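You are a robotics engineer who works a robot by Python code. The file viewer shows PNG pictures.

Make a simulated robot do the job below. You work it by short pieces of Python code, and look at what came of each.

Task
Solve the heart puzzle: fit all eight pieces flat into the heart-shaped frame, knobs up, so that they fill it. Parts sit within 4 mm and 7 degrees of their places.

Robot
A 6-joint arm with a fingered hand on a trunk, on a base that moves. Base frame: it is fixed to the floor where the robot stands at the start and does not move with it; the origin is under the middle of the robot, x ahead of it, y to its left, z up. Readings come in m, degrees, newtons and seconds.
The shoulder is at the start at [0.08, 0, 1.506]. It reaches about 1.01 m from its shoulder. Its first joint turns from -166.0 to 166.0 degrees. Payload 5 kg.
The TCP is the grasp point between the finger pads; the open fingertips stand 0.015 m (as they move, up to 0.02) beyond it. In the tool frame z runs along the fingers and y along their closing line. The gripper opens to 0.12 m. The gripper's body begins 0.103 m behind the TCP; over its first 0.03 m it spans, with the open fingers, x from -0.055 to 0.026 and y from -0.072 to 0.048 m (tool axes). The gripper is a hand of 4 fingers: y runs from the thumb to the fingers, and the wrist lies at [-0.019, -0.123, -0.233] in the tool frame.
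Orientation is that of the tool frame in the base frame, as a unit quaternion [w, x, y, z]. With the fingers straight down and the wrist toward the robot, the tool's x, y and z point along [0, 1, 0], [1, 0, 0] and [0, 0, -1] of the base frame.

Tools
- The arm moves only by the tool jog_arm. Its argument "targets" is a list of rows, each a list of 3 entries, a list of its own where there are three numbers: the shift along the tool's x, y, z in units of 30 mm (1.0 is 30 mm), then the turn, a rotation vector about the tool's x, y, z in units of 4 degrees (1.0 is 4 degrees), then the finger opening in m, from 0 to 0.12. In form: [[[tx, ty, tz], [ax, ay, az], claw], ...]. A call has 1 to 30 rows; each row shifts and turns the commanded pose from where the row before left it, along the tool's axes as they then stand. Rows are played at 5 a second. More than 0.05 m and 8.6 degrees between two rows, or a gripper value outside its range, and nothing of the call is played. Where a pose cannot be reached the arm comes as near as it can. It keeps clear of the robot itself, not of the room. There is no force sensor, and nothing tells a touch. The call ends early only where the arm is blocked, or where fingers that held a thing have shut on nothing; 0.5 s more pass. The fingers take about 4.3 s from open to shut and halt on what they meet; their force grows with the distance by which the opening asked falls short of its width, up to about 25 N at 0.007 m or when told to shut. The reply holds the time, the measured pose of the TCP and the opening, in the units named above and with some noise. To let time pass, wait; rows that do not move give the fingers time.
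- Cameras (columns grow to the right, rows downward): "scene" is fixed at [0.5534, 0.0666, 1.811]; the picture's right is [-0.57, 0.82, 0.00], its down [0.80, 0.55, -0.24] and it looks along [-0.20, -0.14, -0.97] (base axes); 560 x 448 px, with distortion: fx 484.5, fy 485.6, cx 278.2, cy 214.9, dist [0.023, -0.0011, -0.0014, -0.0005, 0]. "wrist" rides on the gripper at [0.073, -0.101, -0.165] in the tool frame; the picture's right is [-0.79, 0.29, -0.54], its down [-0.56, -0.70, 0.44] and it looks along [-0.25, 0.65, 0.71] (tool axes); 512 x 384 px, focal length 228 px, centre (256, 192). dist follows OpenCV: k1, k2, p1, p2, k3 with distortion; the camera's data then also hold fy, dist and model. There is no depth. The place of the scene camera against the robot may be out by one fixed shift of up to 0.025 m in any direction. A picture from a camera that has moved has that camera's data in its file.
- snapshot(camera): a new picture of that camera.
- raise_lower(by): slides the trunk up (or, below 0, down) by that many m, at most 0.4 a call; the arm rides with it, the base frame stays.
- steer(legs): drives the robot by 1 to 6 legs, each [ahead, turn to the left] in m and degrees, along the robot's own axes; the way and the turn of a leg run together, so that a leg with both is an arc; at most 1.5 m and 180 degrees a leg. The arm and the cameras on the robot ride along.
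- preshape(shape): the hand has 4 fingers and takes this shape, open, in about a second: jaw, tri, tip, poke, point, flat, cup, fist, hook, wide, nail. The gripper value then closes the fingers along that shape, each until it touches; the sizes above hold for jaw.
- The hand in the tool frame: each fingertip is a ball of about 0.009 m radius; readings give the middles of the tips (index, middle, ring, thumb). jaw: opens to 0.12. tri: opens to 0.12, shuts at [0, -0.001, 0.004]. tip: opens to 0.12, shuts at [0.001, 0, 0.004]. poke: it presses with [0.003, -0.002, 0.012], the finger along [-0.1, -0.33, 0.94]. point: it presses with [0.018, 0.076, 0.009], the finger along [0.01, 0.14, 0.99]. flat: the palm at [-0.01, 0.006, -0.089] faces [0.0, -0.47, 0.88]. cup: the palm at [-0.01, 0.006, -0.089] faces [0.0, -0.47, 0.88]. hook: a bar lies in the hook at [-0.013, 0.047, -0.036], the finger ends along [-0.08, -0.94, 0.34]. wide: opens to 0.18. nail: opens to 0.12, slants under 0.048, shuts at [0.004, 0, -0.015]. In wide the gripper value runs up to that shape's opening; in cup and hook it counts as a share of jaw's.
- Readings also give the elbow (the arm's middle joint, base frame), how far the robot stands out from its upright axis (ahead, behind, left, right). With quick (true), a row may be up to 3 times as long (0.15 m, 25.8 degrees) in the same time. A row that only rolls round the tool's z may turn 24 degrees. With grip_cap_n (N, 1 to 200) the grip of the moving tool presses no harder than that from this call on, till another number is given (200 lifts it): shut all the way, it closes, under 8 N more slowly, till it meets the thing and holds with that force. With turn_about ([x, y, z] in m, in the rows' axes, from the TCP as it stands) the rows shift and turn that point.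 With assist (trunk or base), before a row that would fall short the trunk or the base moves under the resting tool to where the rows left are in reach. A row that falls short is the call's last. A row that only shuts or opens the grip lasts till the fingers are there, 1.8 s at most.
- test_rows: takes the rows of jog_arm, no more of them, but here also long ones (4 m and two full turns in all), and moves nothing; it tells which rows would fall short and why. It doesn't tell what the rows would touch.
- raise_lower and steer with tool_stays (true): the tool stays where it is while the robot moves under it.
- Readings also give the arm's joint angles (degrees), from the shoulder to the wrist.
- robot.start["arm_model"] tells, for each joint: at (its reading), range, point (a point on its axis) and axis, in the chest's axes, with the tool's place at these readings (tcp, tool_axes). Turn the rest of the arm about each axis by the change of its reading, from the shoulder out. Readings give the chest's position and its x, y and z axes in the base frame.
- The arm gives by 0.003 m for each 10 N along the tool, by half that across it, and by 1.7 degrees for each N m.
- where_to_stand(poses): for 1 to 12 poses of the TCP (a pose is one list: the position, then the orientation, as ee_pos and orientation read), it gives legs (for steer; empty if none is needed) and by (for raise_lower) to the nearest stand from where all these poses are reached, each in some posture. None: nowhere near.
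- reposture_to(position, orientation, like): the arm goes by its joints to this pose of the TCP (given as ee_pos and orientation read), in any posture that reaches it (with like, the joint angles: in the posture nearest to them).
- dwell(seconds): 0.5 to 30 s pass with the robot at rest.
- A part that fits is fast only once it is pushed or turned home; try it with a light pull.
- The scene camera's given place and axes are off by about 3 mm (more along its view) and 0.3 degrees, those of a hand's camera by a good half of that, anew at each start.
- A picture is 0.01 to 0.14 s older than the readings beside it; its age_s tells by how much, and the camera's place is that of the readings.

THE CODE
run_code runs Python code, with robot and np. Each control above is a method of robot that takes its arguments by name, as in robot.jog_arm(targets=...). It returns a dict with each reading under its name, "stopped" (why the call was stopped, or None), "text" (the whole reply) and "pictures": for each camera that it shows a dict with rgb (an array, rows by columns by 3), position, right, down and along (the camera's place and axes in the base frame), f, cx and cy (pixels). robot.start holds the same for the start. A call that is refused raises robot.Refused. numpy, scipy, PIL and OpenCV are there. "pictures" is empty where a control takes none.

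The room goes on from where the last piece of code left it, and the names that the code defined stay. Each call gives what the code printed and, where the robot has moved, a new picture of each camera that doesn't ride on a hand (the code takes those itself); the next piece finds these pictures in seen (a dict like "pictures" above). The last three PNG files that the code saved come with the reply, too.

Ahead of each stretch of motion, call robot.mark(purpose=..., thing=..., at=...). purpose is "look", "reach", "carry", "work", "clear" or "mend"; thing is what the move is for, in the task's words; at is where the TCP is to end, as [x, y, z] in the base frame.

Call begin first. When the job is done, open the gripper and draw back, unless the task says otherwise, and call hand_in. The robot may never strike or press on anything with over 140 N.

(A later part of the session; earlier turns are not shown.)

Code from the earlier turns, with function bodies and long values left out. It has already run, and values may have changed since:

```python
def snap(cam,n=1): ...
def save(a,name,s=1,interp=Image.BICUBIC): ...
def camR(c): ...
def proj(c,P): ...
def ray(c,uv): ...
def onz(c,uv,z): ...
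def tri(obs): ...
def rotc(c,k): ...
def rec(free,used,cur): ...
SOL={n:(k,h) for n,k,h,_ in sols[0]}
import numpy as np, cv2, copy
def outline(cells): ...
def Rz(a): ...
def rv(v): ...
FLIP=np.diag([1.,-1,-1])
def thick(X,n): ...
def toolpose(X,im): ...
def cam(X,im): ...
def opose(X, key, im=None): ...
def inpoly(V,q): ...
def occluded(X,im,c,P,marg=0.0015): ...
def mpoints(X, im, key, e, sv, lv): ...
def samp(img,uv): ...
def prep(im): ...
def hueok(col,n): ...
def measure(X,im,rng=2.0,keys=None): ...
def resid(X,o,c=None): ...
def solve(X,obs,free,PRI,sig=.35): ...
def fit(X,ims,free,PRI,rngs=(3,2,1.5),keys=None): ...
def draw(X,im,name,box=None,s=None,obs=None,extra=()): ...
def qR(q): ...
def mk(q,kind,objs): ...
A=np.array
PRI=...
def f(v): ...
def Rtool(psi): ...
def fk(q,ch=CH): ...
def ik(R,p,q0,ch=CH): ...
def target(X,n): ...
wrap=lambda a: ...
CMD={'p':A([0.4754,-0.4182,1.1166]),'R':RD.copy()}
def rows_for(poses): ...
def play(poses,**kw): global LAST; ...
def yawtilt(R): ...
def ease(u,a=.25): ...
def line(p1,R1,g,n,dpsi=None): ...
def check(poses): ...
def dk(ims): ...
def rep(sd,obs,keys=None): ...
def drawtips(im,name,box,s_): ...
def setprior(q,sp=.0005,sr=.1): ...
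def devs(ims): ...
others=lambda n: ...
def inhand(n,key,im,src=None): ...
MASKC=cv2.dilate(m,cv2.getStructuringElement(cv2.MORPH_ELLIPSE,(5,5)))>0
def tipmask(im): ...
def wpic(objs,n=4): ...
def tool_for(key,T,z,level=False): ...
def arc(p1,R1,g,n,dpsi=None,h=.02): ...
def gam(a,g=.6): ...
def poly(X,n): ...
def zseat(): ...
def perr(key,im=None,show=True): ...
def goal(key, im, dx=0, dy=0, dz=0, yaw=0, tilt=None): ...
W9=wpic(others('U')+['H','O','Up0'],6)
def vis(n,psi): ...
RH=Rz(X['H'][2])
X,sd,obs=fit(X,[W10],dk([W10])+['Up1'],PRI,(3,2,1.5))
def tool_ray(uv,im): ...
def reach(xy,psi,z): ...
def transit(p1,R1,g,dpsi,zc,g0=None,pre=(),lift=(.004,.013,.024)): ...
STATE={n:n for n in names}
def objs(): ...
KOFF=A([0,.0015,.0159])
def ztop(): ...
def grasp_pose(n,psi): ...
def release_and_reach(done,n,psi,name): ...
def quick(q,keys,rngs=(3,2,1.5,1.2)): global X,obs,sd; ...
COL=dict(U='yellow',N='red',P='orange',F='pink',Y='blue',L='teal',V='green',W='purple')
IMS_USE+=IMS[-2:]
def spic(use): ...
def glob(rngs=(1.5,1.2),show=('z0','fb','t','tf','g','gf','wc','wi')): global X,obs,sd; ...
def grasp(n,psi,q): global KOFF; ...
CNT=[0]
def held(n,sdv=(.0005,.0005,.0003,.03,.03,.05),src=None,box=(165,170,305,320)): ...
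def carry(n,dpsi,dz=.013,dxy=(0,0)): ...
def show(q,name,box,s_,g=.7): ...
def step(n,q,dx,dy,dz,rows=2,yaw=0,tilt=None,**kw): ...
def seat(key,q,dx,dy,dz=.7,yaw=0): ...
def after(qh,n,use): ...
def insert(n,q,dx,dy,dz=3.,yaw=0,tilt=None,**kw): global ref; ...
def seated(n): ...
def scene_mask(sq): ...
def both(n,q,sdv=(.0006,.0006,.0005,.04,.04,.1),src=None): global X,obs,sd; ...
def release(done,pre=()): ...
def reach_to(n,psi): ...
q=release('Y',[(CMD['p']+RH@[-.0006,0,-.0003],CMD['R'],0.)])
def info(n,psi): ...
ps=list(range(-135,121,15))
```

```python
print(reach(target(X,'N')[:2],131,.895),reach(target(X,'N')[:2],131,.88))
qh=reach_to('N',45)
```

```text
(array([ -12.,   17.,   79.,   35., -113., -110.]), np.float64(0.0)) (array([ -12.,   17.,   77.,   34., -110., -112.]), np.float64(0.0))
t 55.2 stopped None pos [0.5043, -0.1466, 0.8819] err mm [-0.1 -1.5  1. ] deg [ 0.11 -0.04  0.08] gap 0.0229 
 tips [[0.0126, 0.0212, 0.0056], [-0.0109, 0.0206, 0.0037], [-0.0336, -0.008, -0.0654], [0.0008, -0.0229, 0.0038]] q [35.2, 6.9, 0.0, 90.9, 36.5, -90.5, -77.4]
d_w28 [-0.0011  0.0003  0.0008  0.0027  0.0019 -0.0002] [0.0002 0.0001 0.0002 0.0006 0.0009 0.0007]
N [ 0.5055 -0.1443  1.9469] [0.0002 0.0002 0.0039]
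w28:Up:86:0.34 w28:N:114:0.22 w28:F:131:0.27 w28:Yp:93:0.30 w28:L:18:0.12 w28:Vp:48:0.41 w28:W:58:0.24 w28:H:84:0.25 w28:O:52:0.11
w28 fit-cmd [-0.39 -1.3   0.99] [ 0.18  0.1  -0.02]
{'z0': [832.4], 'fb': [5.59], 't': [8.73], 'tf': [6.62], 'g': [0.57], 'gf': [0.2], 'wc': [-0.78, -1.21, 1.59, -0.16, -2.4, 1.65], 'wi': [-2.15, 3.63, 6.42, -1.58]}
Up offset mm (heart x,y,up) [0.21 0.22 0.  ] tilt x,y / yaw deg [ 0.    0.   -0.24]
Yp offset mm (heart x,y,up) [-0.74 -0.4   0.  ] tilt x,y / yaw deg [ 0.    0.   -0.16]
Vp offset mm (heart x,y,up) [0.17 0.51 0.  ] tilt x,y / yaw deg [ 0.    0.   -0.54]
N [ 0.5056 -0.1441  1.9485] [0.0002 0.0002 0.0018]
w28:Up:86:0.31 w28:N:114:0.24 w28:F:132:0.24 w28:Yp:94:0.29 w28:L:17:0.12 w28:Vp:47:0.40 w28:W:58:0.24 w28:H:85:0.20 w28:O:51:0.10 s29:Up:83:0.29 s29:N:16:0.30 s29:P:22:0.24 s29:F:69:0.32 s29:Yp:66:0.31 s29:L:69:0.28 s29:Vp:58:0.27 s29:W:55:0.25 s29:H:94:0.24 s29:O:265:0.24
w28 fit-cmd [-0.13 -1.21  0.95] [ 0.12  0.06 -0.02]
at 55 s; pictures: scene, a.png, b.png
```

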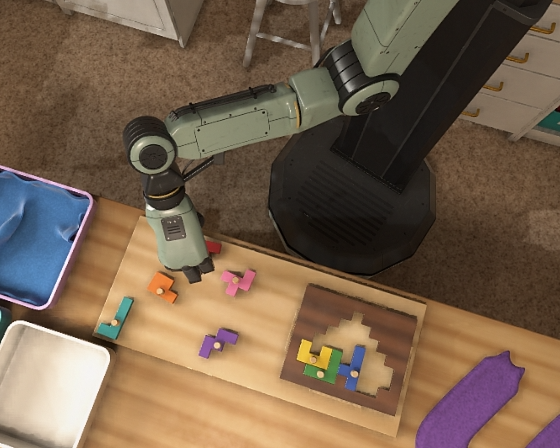

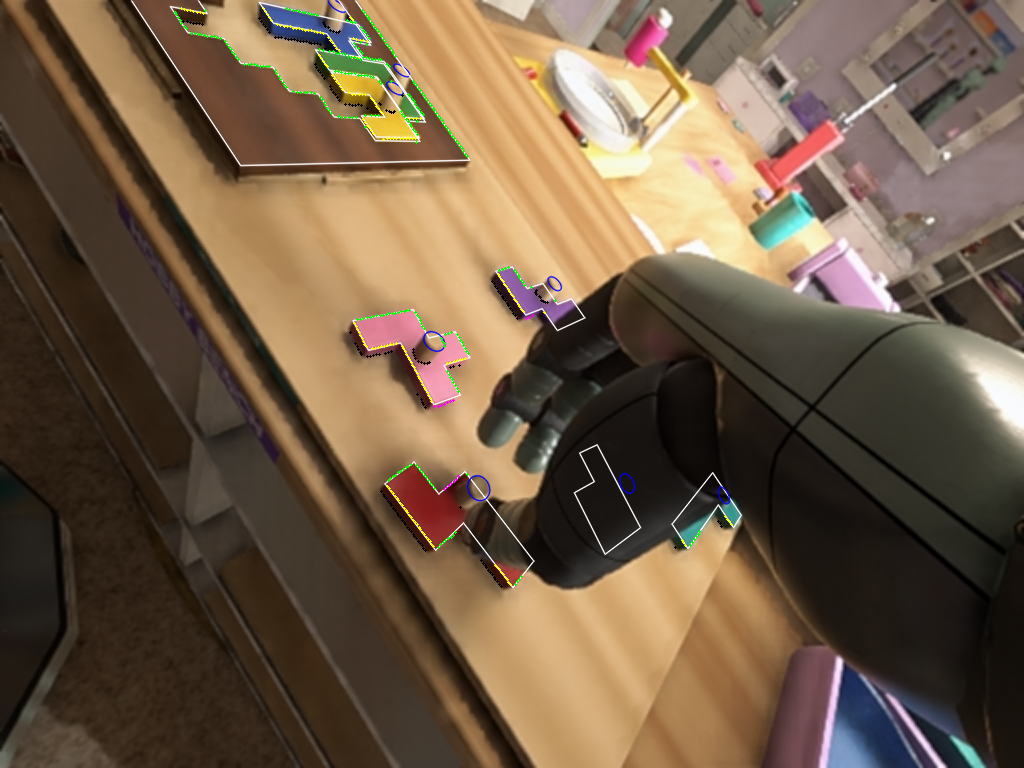

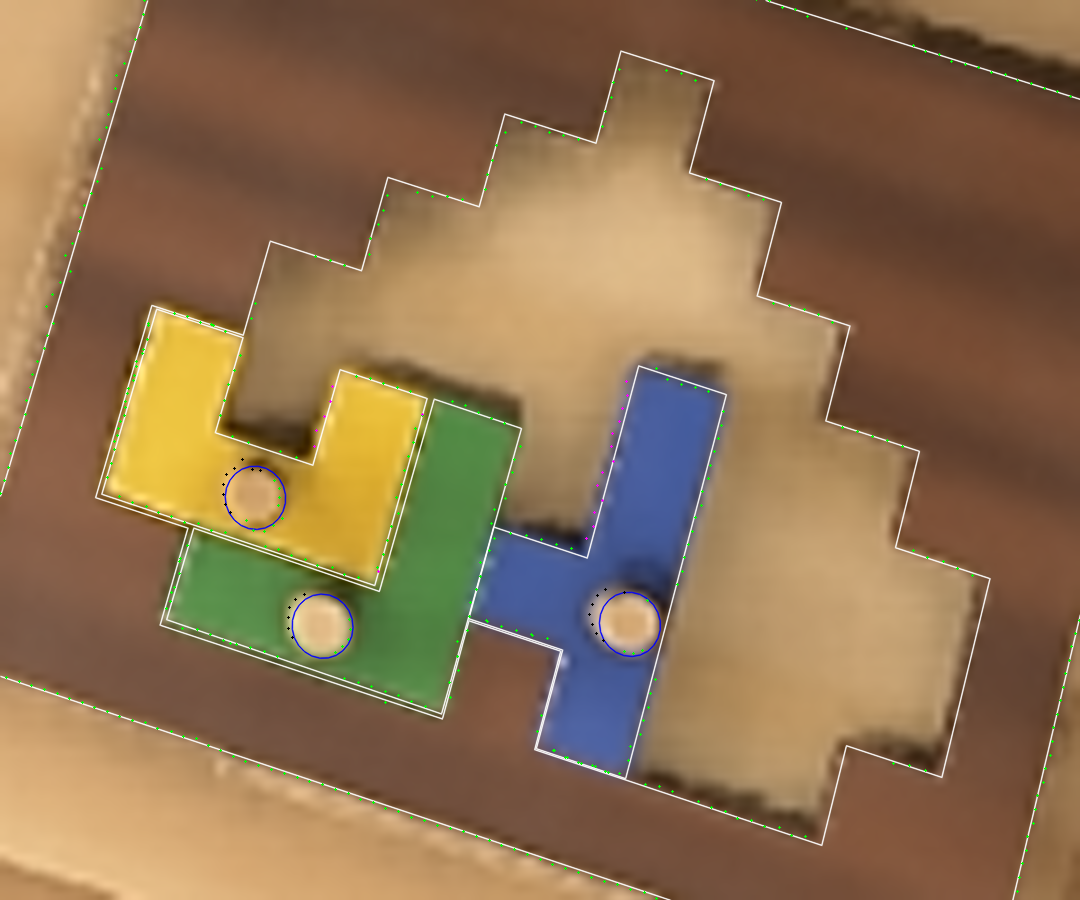

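```python
def grasp(n,psi,q):
    global KOFF
    KOFF=X['Uh1'][:3]+[.0003,0,-.0003];pg,R1=grasp_pose(n,psi);off=(toolpose(X,q)[1]-CMD['p']+[.0001,-.0008,.0015])/2
    P=line(pg-off,R1,.02,4);play(P+[(P[-1][0],R1,.02),(P[-1][0],R1,0.)],grip_cap_n=6)
    X[n+'b']=X[n].copy();STATE[n]=n+'b';q=wpic(objs(),6);IMS_USE.append(q);quick(q,[n+'b']);glob()
    print('moved on closing',((X[n+'b']-X[n])*[1e3,1e3,57.3]).round(2));inhand(n,n+'h',q,n+'b');print('in hand',X[n+'h'],'U was',X['Uh1'])
    show(q,'a.png',(165,170,305,320),9);return q
qg=grasp('N',45,qh)
```

```text
t 57.9 stopped None pos [0.5035, -0.1453, 0.8566] err mm [-1.4 -1.1  1.1] deg [0.   0.   0.08] gap 0.0025 
 tips [[0.0105, 0.0104, 0.0043], [-0.0117, 0.009, 0.0042], [-0.0329, -0.0084, -0.0706], [0.0001, -0.0104, 0.0036]] q [35.0, 6.9, 0.0, 86.9, 36.4, -87.0, -79.9]
d_w30 [-0.0004  0.0002 -0.0001  0.0013  0.0013 -0.0024] [0.0002 0.0001 0.0002 0.0006 0.001  0.0007]
Nb [ 0.5064 -0.1435  1.9502] [0.0002 0.0002 0.0037]
w30:Up:93:0.27 w30:Nb:114:0.28 w30:F:144:0.31 w30:Yp:20:0.48 w30:L:22:0.14 w30:Vp:50:0.39 w30:W:66:0.22 w30:H:48:0.16 w30:O:39:0.11
w30 fit-cmd [-0.51 -1.41  1.82] [-0.13 -0.06  0.02]
{'z0': [832.34], 'fb': [5.63], 't': [8.78], 'tf': [6.6], 'g': [0.59], 'gf': [0.19], 'wc': [-0.78, -1.23, 1.57, 0.06, -2.37, 1.82], 'wi': [-1.94, 3.44, 6.96, -1.28]}
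Up offset mm (heart x,y,up) [0.21 0.22 0.  ] tilt x,y / yaw deg [ 0.    0.   -0.23]
Yp offset mm (heart x,y,up) [-0.81 -0.42  0.  ] tilt x,y / yaw deg [ 0.    0.   -0.21]
Vp offset mm (heart x,y,up) [0.18 0.5  0.  ] tilt x,y / yaw deg [ 0.    0.   -0.53]
moved on closing [0.75 0.7  0.1 ]
in hand [ 0.0001  0.0029  0.0162  0.      0.     -0.4065] U was [-0.0001  0.0012  0.0159  0.0213 -0.0146  1.859 ]
at 58 s; pictures: scene, a.png
```

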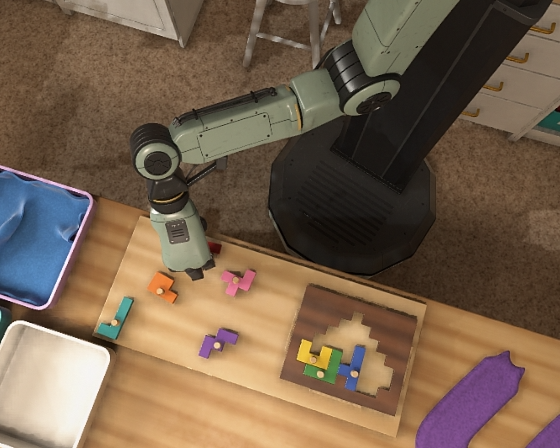

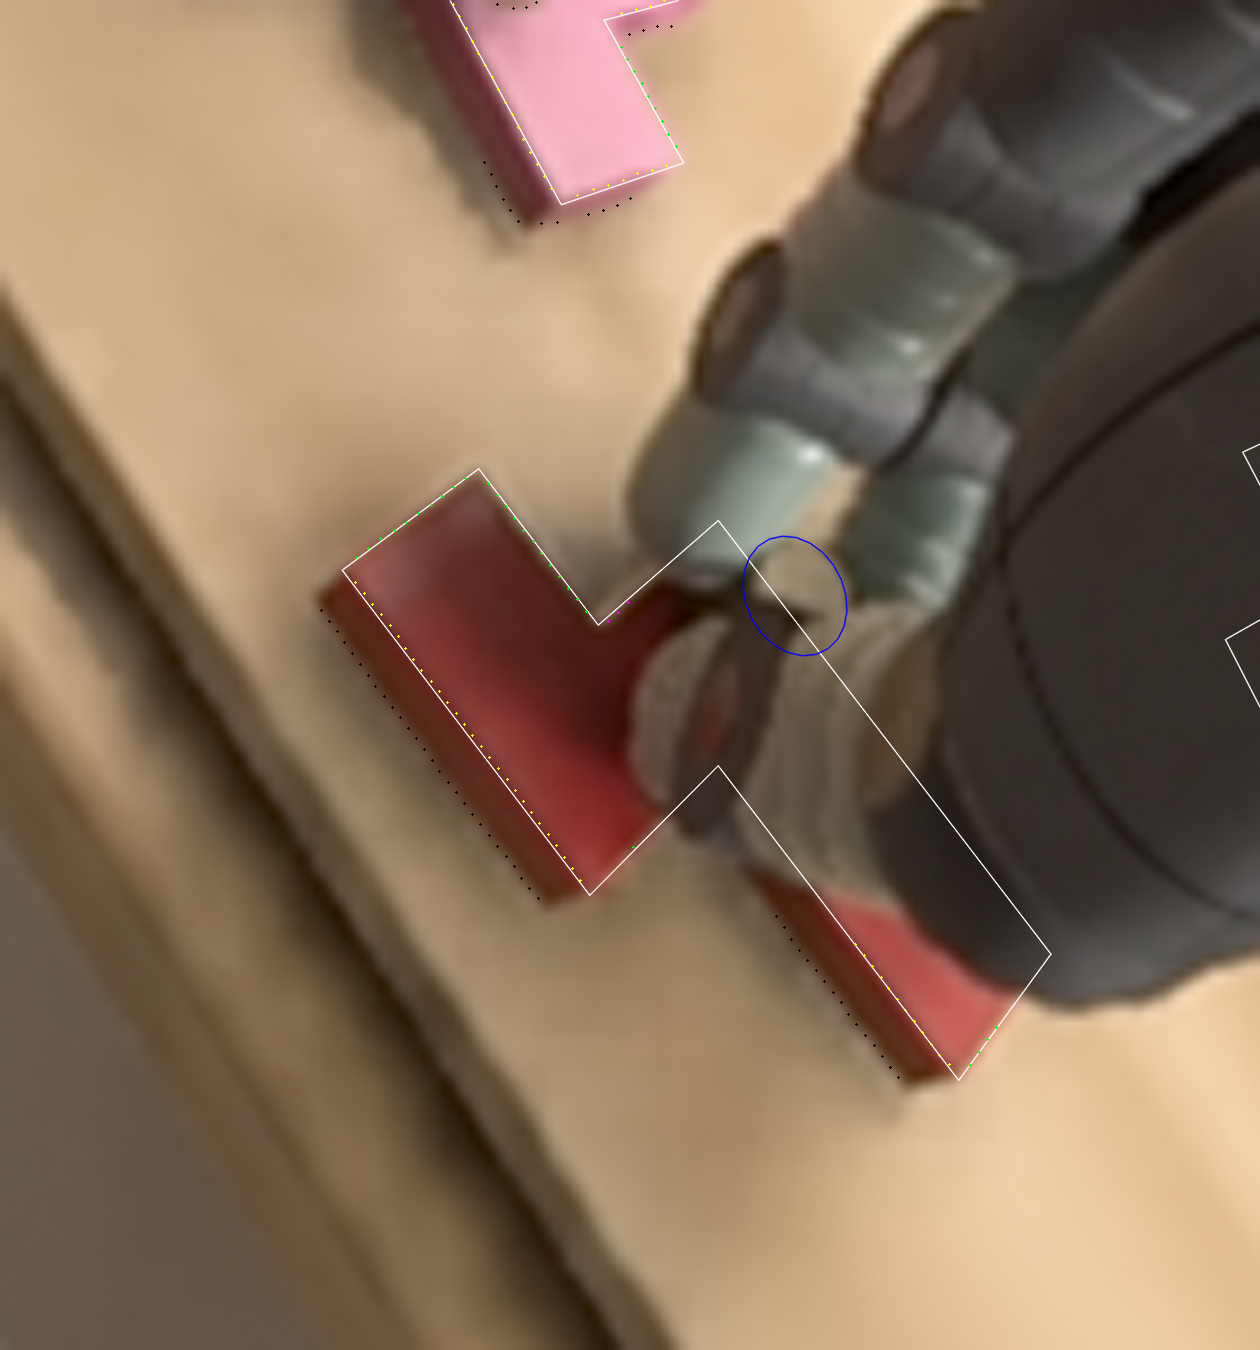

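```python
def held(n,sdv=(.0006,.0008,.0003,.03,.03,.05),src=None,box=(165,170,305,320)):
    CNT[0]+=1;key=f'{n}h{CNT[0]}_';X[key]=X[STATE[n] if 'h' in STATE[n][1:] else n+'h'].copy();PRI[key]=(X[src or n+'h'].copy(),A(sdv));STATE[n]=key
    q=wpic(objs(),8);quick(q,[key],(4,3,2,1.5,1.2));perr(key,q);show(q,'a.png',box,9);return q
q=carry('N',86,dz=.0135)
```

```text
t 61.6 stopped None pos [0.4747, 0.1813, 0.8754] err mm [-0.3 -0.  -0.4] deg [ 0.18  0.19 -0.06] gap 0.0026 
 tips [[0.0111, 0.0087, 0.0046], [-0.0117, 0.009, 0.0042], [-0.0326, -0.0041, -0.0778], [0.0001, -0.0104, 0.0036]] q [-11.5, 17.4, 0.0, 75.5, 34.1, -109.4, -112.0]
d_w31 [-0.      0.0007 -0.0005  0.0008 -0.0025  0.0003] [0.0001 0.0001 0.0001 0.001  0.0011 0.0005]
Nh8_ [ 0.      0.003   0.0163  0.0592 -0.0235 -0.3935] [0.0002 0.0002 0.0003 0.0166 0.0129 0.0084]
w31:Up:184:0.22 w31:Nh8_:97:0.35 w31:Yp:51:0.25 w31:Vp:103:0.23 w31:H:165:0.31 w31:O:197:0.15
w31 fit-cmd [ 0.84  0.16 -1.03] [0.19 0.01 0.06]
Nh8_ offset mm (heart x,y,up) [-0.13 -1.98 11.78] tilt x,y / yaw deg [-2.61  2.42  0.81]
at 62 s; pictures: scene, a.png, b.png
```

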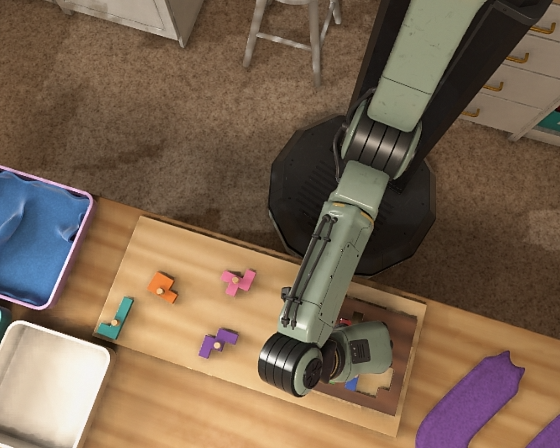

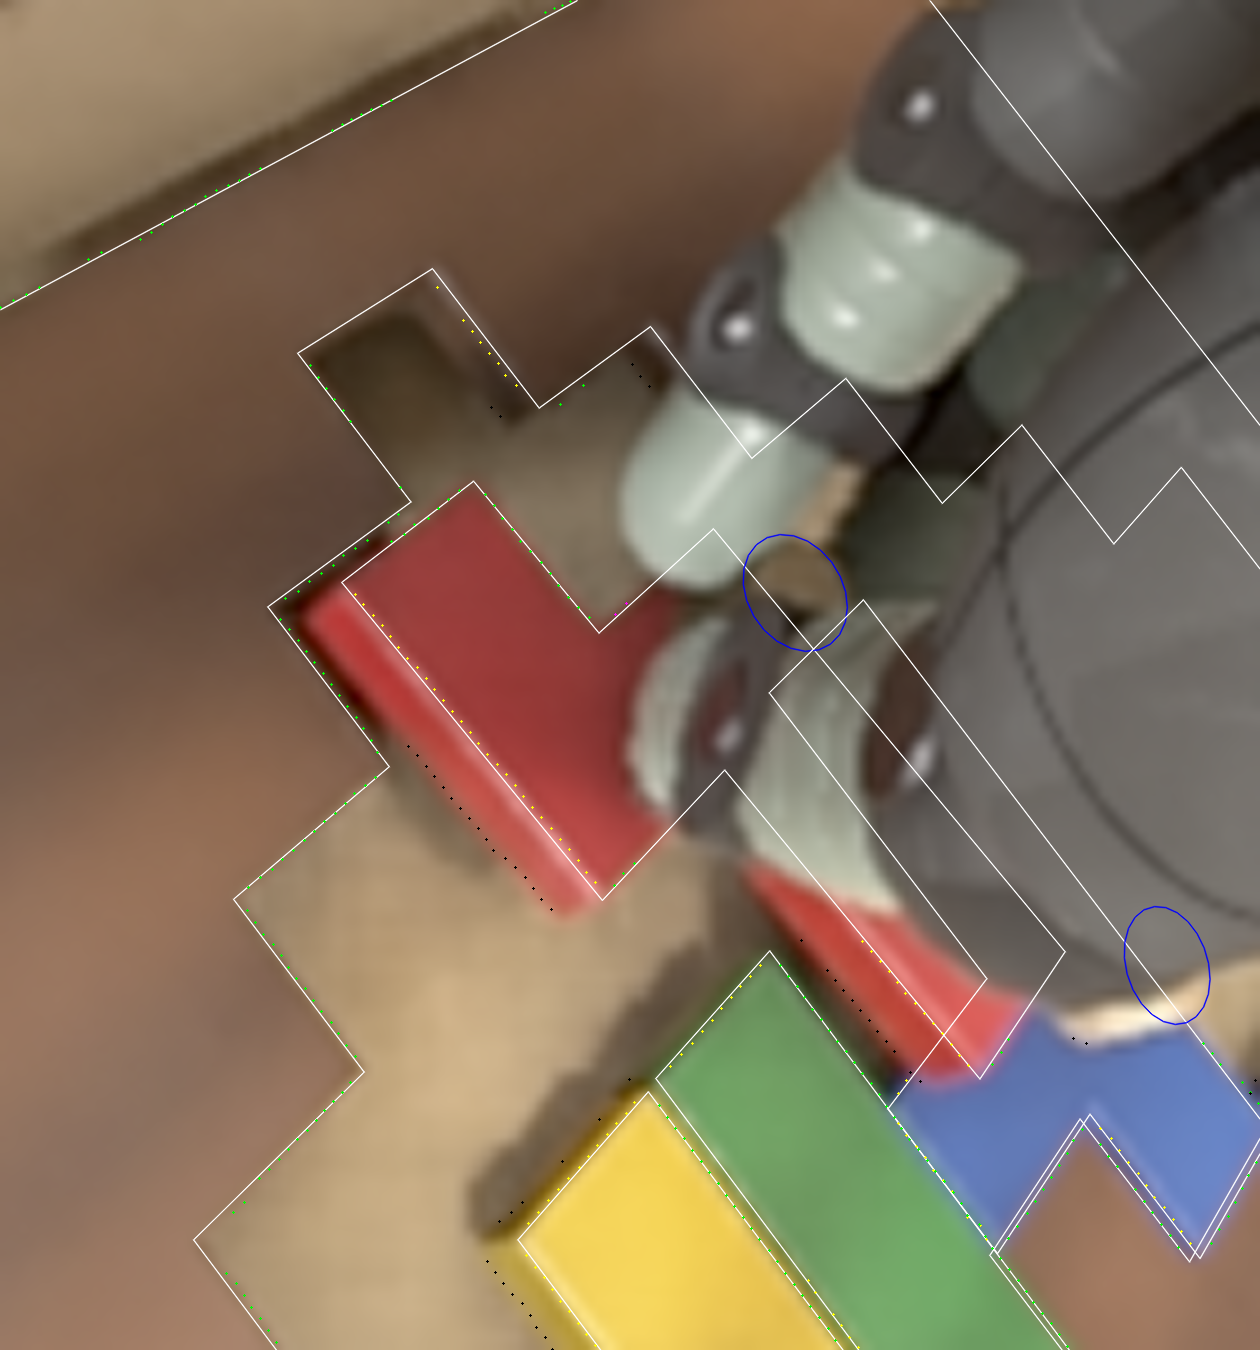

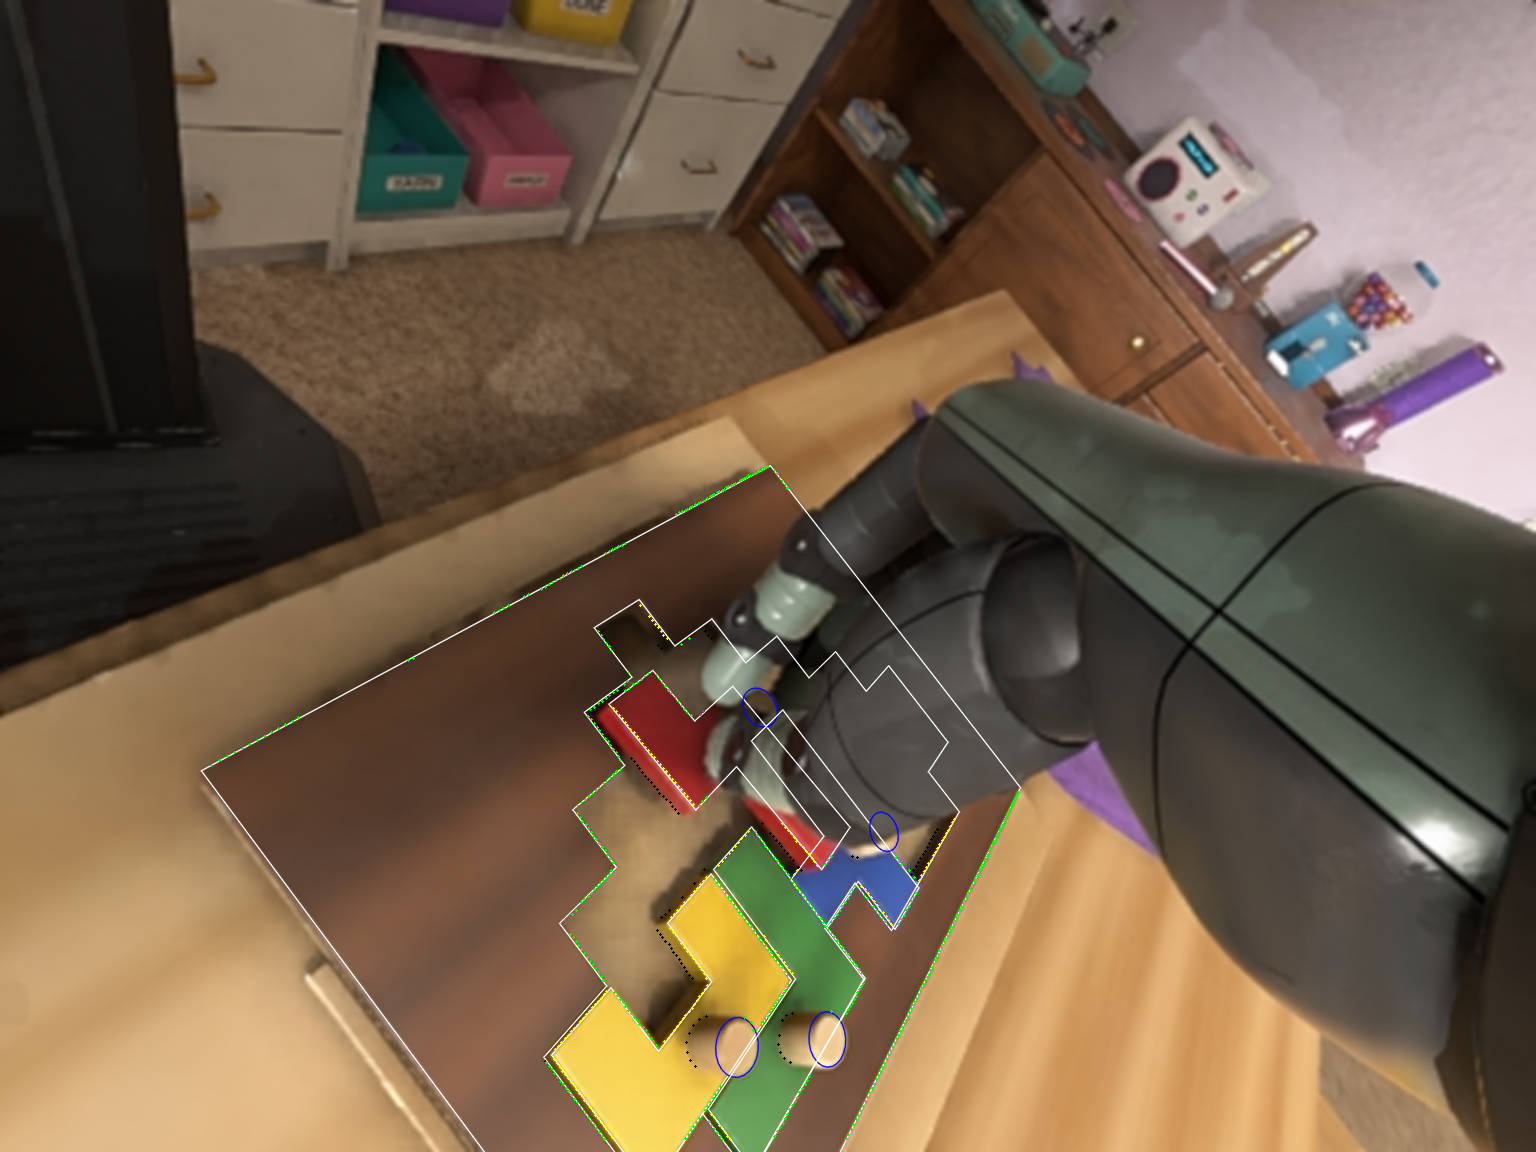

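```python
BS=A([.22,.5,.35,.4,.5,.5])
def gls(key,ims,pri=None,show_=True):
    global obs
    mu,s0=pri or PRI[key]
    for it in range(3):
        obs=[o for im in ims for o in measure(X,im,1.4,[key])];Am=np.diag(1/s0**2);b=-(X[key]-mu)/s0**2;rp=[]
        for o in obs:
            r=resid(X,o);Jm=[]
            for j in range(len(mu)):
                Z=dict(X);Z[key]=X[key].copy();Z[key][j]+=1e-6;Jm.append((resid(Z,o)-r)/1e-6)
            Jm=A(Jm).T
            for e,t in sorted(set(zip(o['e'],o['ty']))):
                k=(o['e']==e)&(o['ty']==t);k&=abs(r-np.median(r[k]))<.6
                if k.sum()<1: continue
                Wm=np.linalg.inv(np.eye(k.sum())*.28**2+BS[t]**2);Am+=Jm[k].T@Wm@Jm[k];b-=Jm[k].T@Wm@r[k];rp.append((o['im']['id'],int(e),int(t),int(k.sum()),round(float(r[k].mean()),2)))
        C=np.linalg.inv(Am);X[key]=X[key]+C@b
    if show_: print(X[key],np.sqrt(np.diag(C)));print(rp)
    perr(key,ims[0]);return C
def corners(key,im=None):
    n=key[0];V=poly(X,n);E=np.arange(len(V));P=mpoints(X,im,key,E,E*0.,E*0+1.);Z=dict(X);Z[n+'pt']=target(X,n);P0=mpoints(Z,None,n+'pt',E,E*0.,E*0+1.);RH=Rz(X['H'][2])
    for a,b in zip(((P0-np.r_[X['H'][:2],0])@RH)[:,:2]/.02,(P-P0)@RH*1e3): print('   ',(np.round(a*2)/2).tolist(),b.round(2))
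sq=both('N',q);key=STATE['N'];gls(key,[q]);gls(key,[q,sq]);corners(key,q)
gls('Nb',[qg],(X['Nb'].copy(),A([.003,.003,.1])));inhand('N','Nh',qg,'Nb');print(X['Nh'])
```

```text
Nh9_ [ 0.      0.0031  0.0163  0.0754 -0.0206 -0.3943] [0.0002 0.0002 0.0004 0.0167 0.0129 0.0084]
w31:Nh9_:98:0.30
Nh9_ offset mm (heart x,y,up) [-0.36 -2.02 11.73] tilt x,y / yaw deg [-2.82  3.34  0.76]
[ 0.0003  0.0031  0.0163  0.0617 -0.0325 -0.3891] [0.0002 0.0003 0.0004 0.0217 0.0128 0.0067]
[('w31', 1, 5, 2, 0.14), ('w31', 2, 0, 12, -0.1), ('w31', 3, 0, 7, 0.13), ('w31', 4, 1, 28, 0.73), ('w31', 4, 2, 16, -0.18), ('w31', 5, 0, 3, 0.27), ('w31', 6, 1, 13, -0.47), ('w31', 6, 2, 12, -0.26), ('w31', 7, 0, 3, -0.09)]
Nh9_ offset mm (heart x,y,up) [-0.17 -1.94 11.72] tilt x,y / yaw deg [-3.13  2.35  1.05]
[ 0.0003  0.0031  0.0163  0.0615 -0.0342 -0.3897] [0.0002 0.0003 0.0004 0.0217 0.0128 0.0067]
[('w31', 1, 5, 2, 0.14), ('w31', 2, 0, 12, -0.1), ('w31', 3, 0, 7, 0.13), ('w31', 4, 1, 28, 0.72), ('w31', 4, 2, 17, -0.18), ('w31', 5, 0, 3, 0.34), ('w31', 6, 1, 13, -0.43), ('w31', 6, 2, 12, -0.22), ('w31', 7, 0, 3, -0.09)]
Nh9_ offset mm (heart x,y,up) [-0.15 -1.94 11.7 ] tilt x,y / yaw deg [-3.22  2.3   1.02]
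    [0.5, -4.5] [ 0.78 -1.7  14.08]
    [0.5, -1.5] [-0.34 -1.8  10.8 ]
    [-0.5, -1.5] [-0.32 -2.13 11.61]
    [-0.5, -0.5] [-0.7  -2.17 10.49]
    [-1.5, -0.5] [-0.68 -2.48 11.26]
    [-1.5, -2.5] [ 0.06 -2.42 13.42]
    [-0.5, -2.5] [ 0.04 -2.08 12.61]
    [-0.5, -4.5] [ 0.8  -2.01 14.84]
[ 0.5063 -0.1435  1.9474] [0.0002 0.0001 0.0027]
[('w30', 1, 5, 3, 0.91), ('w30', 2, 0, 12, 0.24), ('w30', 3, 0, 10, 0.13), ('w30', 4, 1, 28, 0.45), ('w30', 4, 2, 28, 0.08), ('w30', 5, 0, 1, 0.34), ('w30', 6, 1, 13, 0.23), ('w30', 6, 2, 16, 0.09), ('w30', 7, 0, 4, 0.14)]
Nb offset mm (heart x,y,up) [-321.63   64.2    -5.63] tilt x,y / yaw deg [  0.     0.   -85.53]
[ 0.0001  0.0029  0.0162  0.      0.     -0.4092]
at 62 s; pictures: b.png, a.png
```

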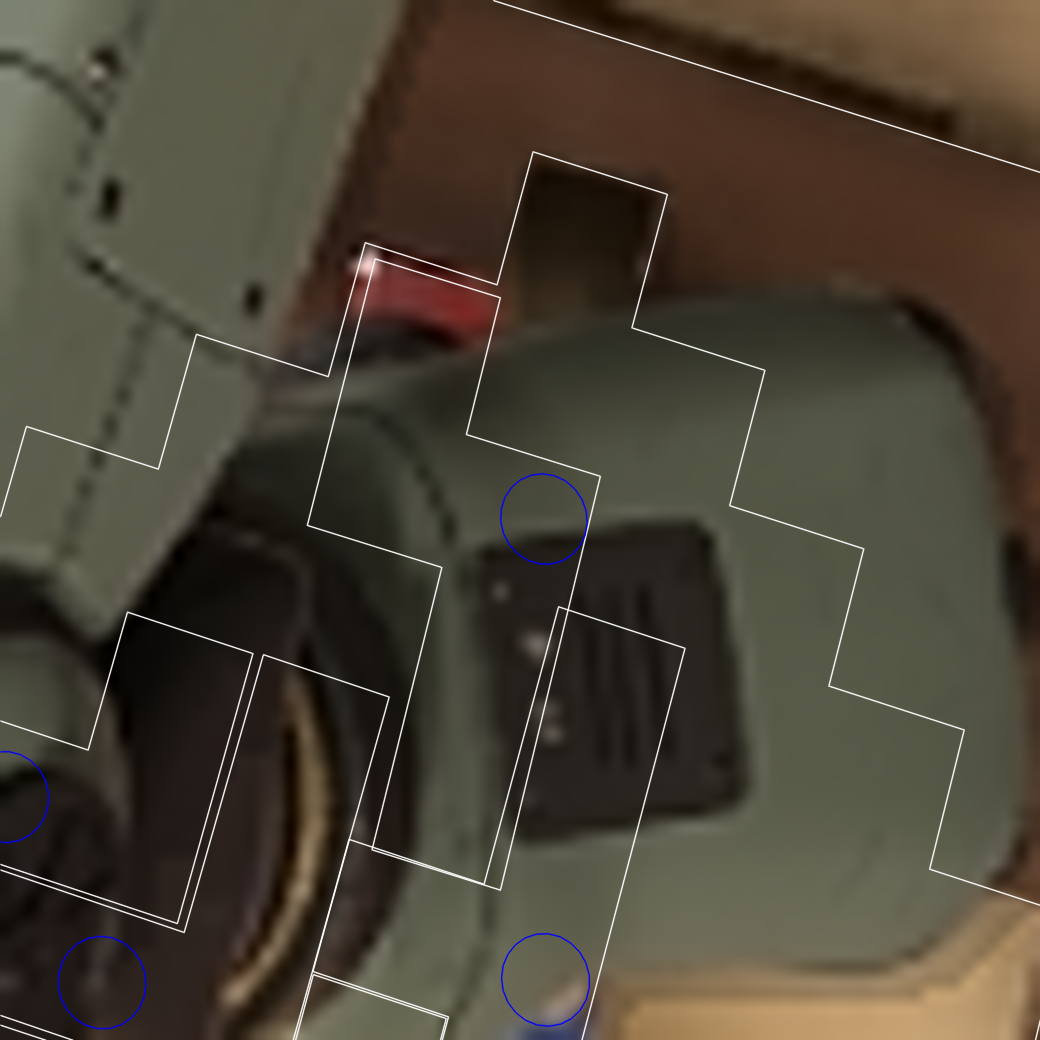

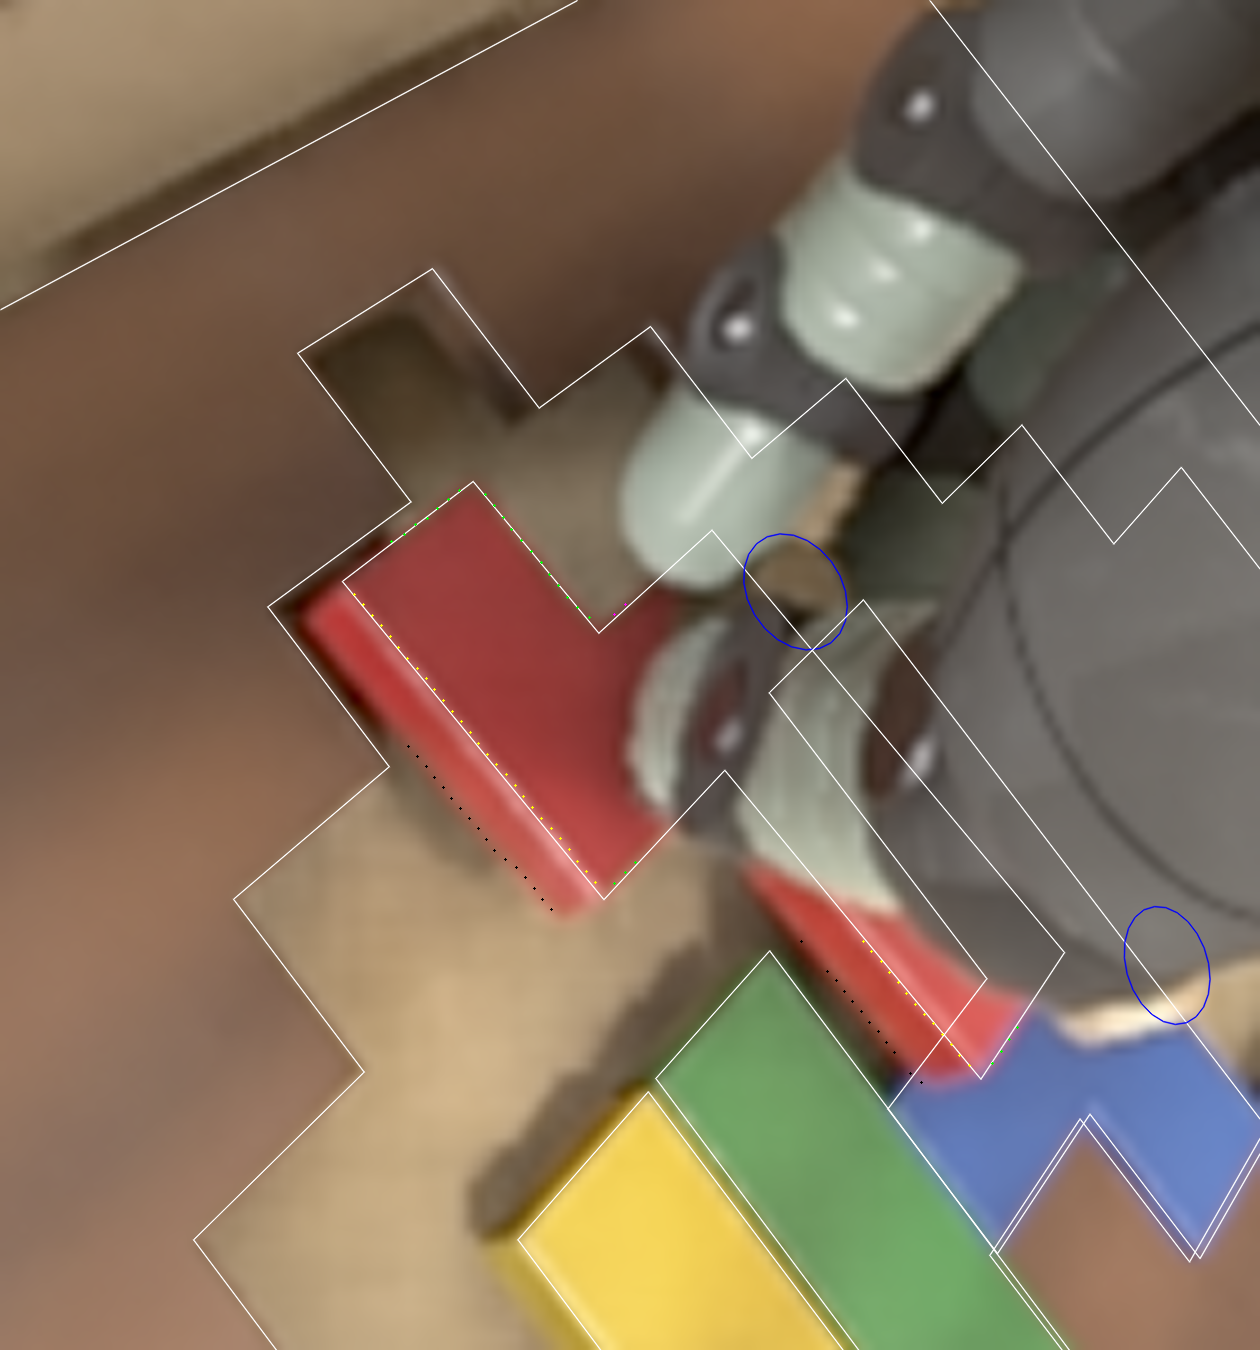

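```python
def step(n,q,dx,dy,dz,rows=2,yaw=0,tilt=None,**kw):
    p1,R1=goal(STATE[n],q,dx,dy,dz,yaw,tilt);P=line(p1,R1,0.,rows)
    t=robot.test_rows(targets=rows_for(P))['text'];assert t.startswith('every row'),t
    play(P);old=STATE[n];q=held(n,**kw);gls(STATE[n],[q]);perr(old,q);corners(STATE[n],q);return q
q=step('N',q,-0.05,-.35,10.5,tilt=(-.7,.7))
```

```text
t 62.5 stopped None pos [0.4744, 0.1813, 0.8742] err mm [-0.2  0.7 -0.3] deg [-0.16  0.04  0.03] gap 0.0026 
 tips [[0.0111, 0.0087, 0.0046], [-0.0117, 0.009, 0.0042], [-0.0326, -0.0041, -0.0778], [0.0001, -0.0104, 0.0036]] q [-10.8, 18.7, 0.0, 72.5, 35.4, -109.9, -111.1]
d_w33 [-0.0008 -0.0002 -0.001   0.0014  0.001   0.0005] [0.0001 0.0001 0.0001 0.001  0.0011 0.0005]
Nh10_ [ 0.      0.003   0.0163  0.0551 -0.023  -0.392 ] [0.0002 0.0002 0.0003 0.0163 0.0129 0.0086]
w33:Up:178:0.23 w33:Nh10_:97:0.35 w33:Yp:52:0.28 w33:Vp:95:0.31 w33:H:141:0.31 w33:O:204:0.15
w33 fit-cmd [ 0.74  0.03 -0.8 ] [-0.1  -0.16  0.01]
Nh10_ offset mm (heart x,y,up) [-0.19 -0.28 10.79] tilt x,y / yaw deg [-0.03  0.94 -0.16]
[ 0.0002  0.0029  0.0163  0.0438 -0.0337 -0.3882] [0.0002 0.0002 0.0003 0.0199 0.012  0.0066]
[('w33', 1, 5, 2, 0.14), ('w33', 2, 0, 12, -0.07), ('w33', 3, 0, 4, 0.14), ('w33', 4, 1, 27, 0.82), ('w33', 4, 2, 12, -0.29), ('w33', 5, 0, 3, 0.31), ('w33', 6, 1, 12, -0.39), ('w33', 6, 2, 17, -0.24), ('w33', 7, 0, 3, -0.09)]
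Nh10_ offset mm (heart x,y,up) [-0.08 -0.25 10.79] tilt x,y / yaw deg [-0.35  0.1   0.04]
Nh9_ offset mm (heart x,y,up) [-0.29 -0.25 10.72] tilt x,y / yaw deg [-0.77  1.03 -0.03]
    [0.5, -4.5] [-0.04 -0.25 11.07]
    [0.5, -1.5] [-0.08 -0.25 10.71]
    [-0.5, -1.5] [-0.08 -0.26 10.75]
    [-0.5, -0.5] [-0.1  -0.26 10.63]
    [-1.5, -0.5] [-0.1  -0.27 10.66]
    [-1.5, -2.5] [-0.07 -0.27 10.9 ]
    [-0.5, -2.5] [-0.07 -0.26 10.86]
    [-0.5, -4.5] [-0.04 -0.26 11.11]
at 62 s; pictures: scene, a.png
```

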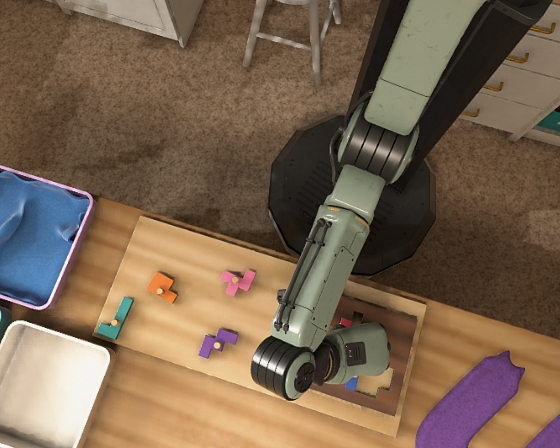

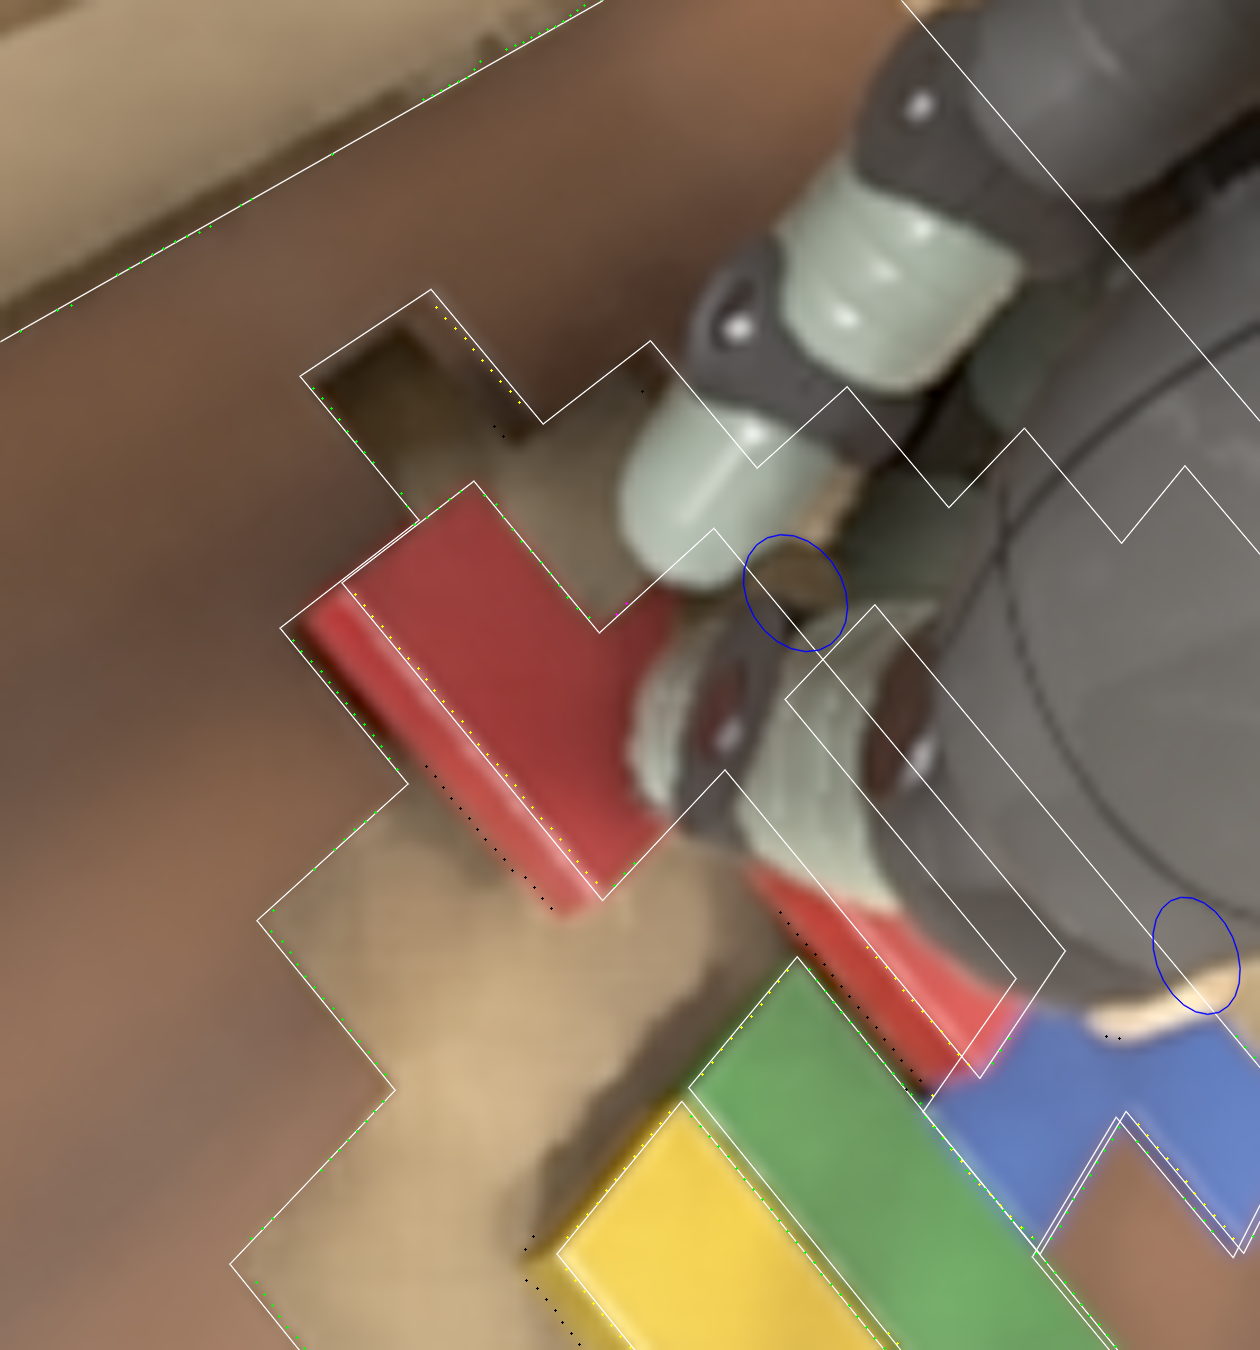

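```python
IMS_USE.append(q);ref=STATE['N']
q=step('N',q,0,-.3,4.8,rows=4,src=ref,sdv=(.0005,.0005,.0005,.04,.04,.04))
```

```text
t 63.5 stopped None pos [0.4742, 0.1805, 0.8723] err mm [-0.5 -0.2  3.8] deg [-0.15 -0.32 -0.04] gap 0.0028 
 tips [[0.0098, 0.009, 0.0038], [-0.0109, 0.01, 0.005], [-0.0326, -0.0041, -0.0778], [-0.0011, -0.0115, 0.0031]] q [-10.8, 18.7, 0.0, 72.1, 35.3, -109.3, -111.6]
d_w34 [-0.0003 -0.0001 -0.0002  0.0008 -0.0002  0.0018] [0.0001 0.0001 0.0001 0.001  0.0011 0.0005]
Nh11_ [-0.0005  0.0023  0.0164  0.0858  0.0144 -0.3404] [0.0003 0.0002 0.0004 0.0182 0.0203 0.0145]
w34:Up:184:0.25 w34:Nh11_:80:0.42 w34:Yp:54:0.28 w34:Vp:98:0.29 w34:H:144:0.37 w34:O:214:0.15
w34 fit-cmd [ 0.52 -0.29  2.51] [-0.06 -0.43  0.04]
Nh11_ offset mm (heart x,y,up) [-1.69 -0.4   8.01] tilt x,y / yaw deg [1.09 3.4  2.84]
[-0.0006  0.0025  0.0165  0.0791  0.0414 -0.3127] [0.0002 0.0003 0.0004 0.0221 0.012  0.0074]
[('w34', 1, 5, 2, 0.74), ('w34', 2, 0, 12, -0.1), ('w34', 3, 5, 3, 0.44), ('w34', 4, 1, 22, -0.17), ('w34', 4, 2, 13, 0.15), ('w34', 5, 0, 4, -0.11), ('w34', 6, 2, 16, -0.55), ('w34', 7, 0, 1, 0.54)]
Nh11_ offset mm (heart x,y,up) [-1.59  0.13  7.87] tilt x,y / yaw deg [2.72 3.56 4.45]
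Nh10_ offset mm (heart x,y,up) [-0.25 -0.11  8.1 ] tilt x,y / yaw deg [-0.63  0.15  0.03]
    [0.5, -4.5] [2.12 1.08 4.84]
    [0.5, -1.5] [-2.35  0.83  7.77]
    [-0.5, -1.5] [-2.25 -0.75  8.97]
    [-0.5, -0.5] [-3.77 -0.83  9.97]
    [-1.5, -0.5] [-3.68 -2.32 11.1 ]
    [-1.5, -2.5] [-0.73 -2.16  9.17]
    [-0.5, -2.5] [-0.83 -0.58  7.96]
    [-0.5, -4.5] [ 2.22 -0.41  5.97]
at 63 s; pictures: scene, a.png
```

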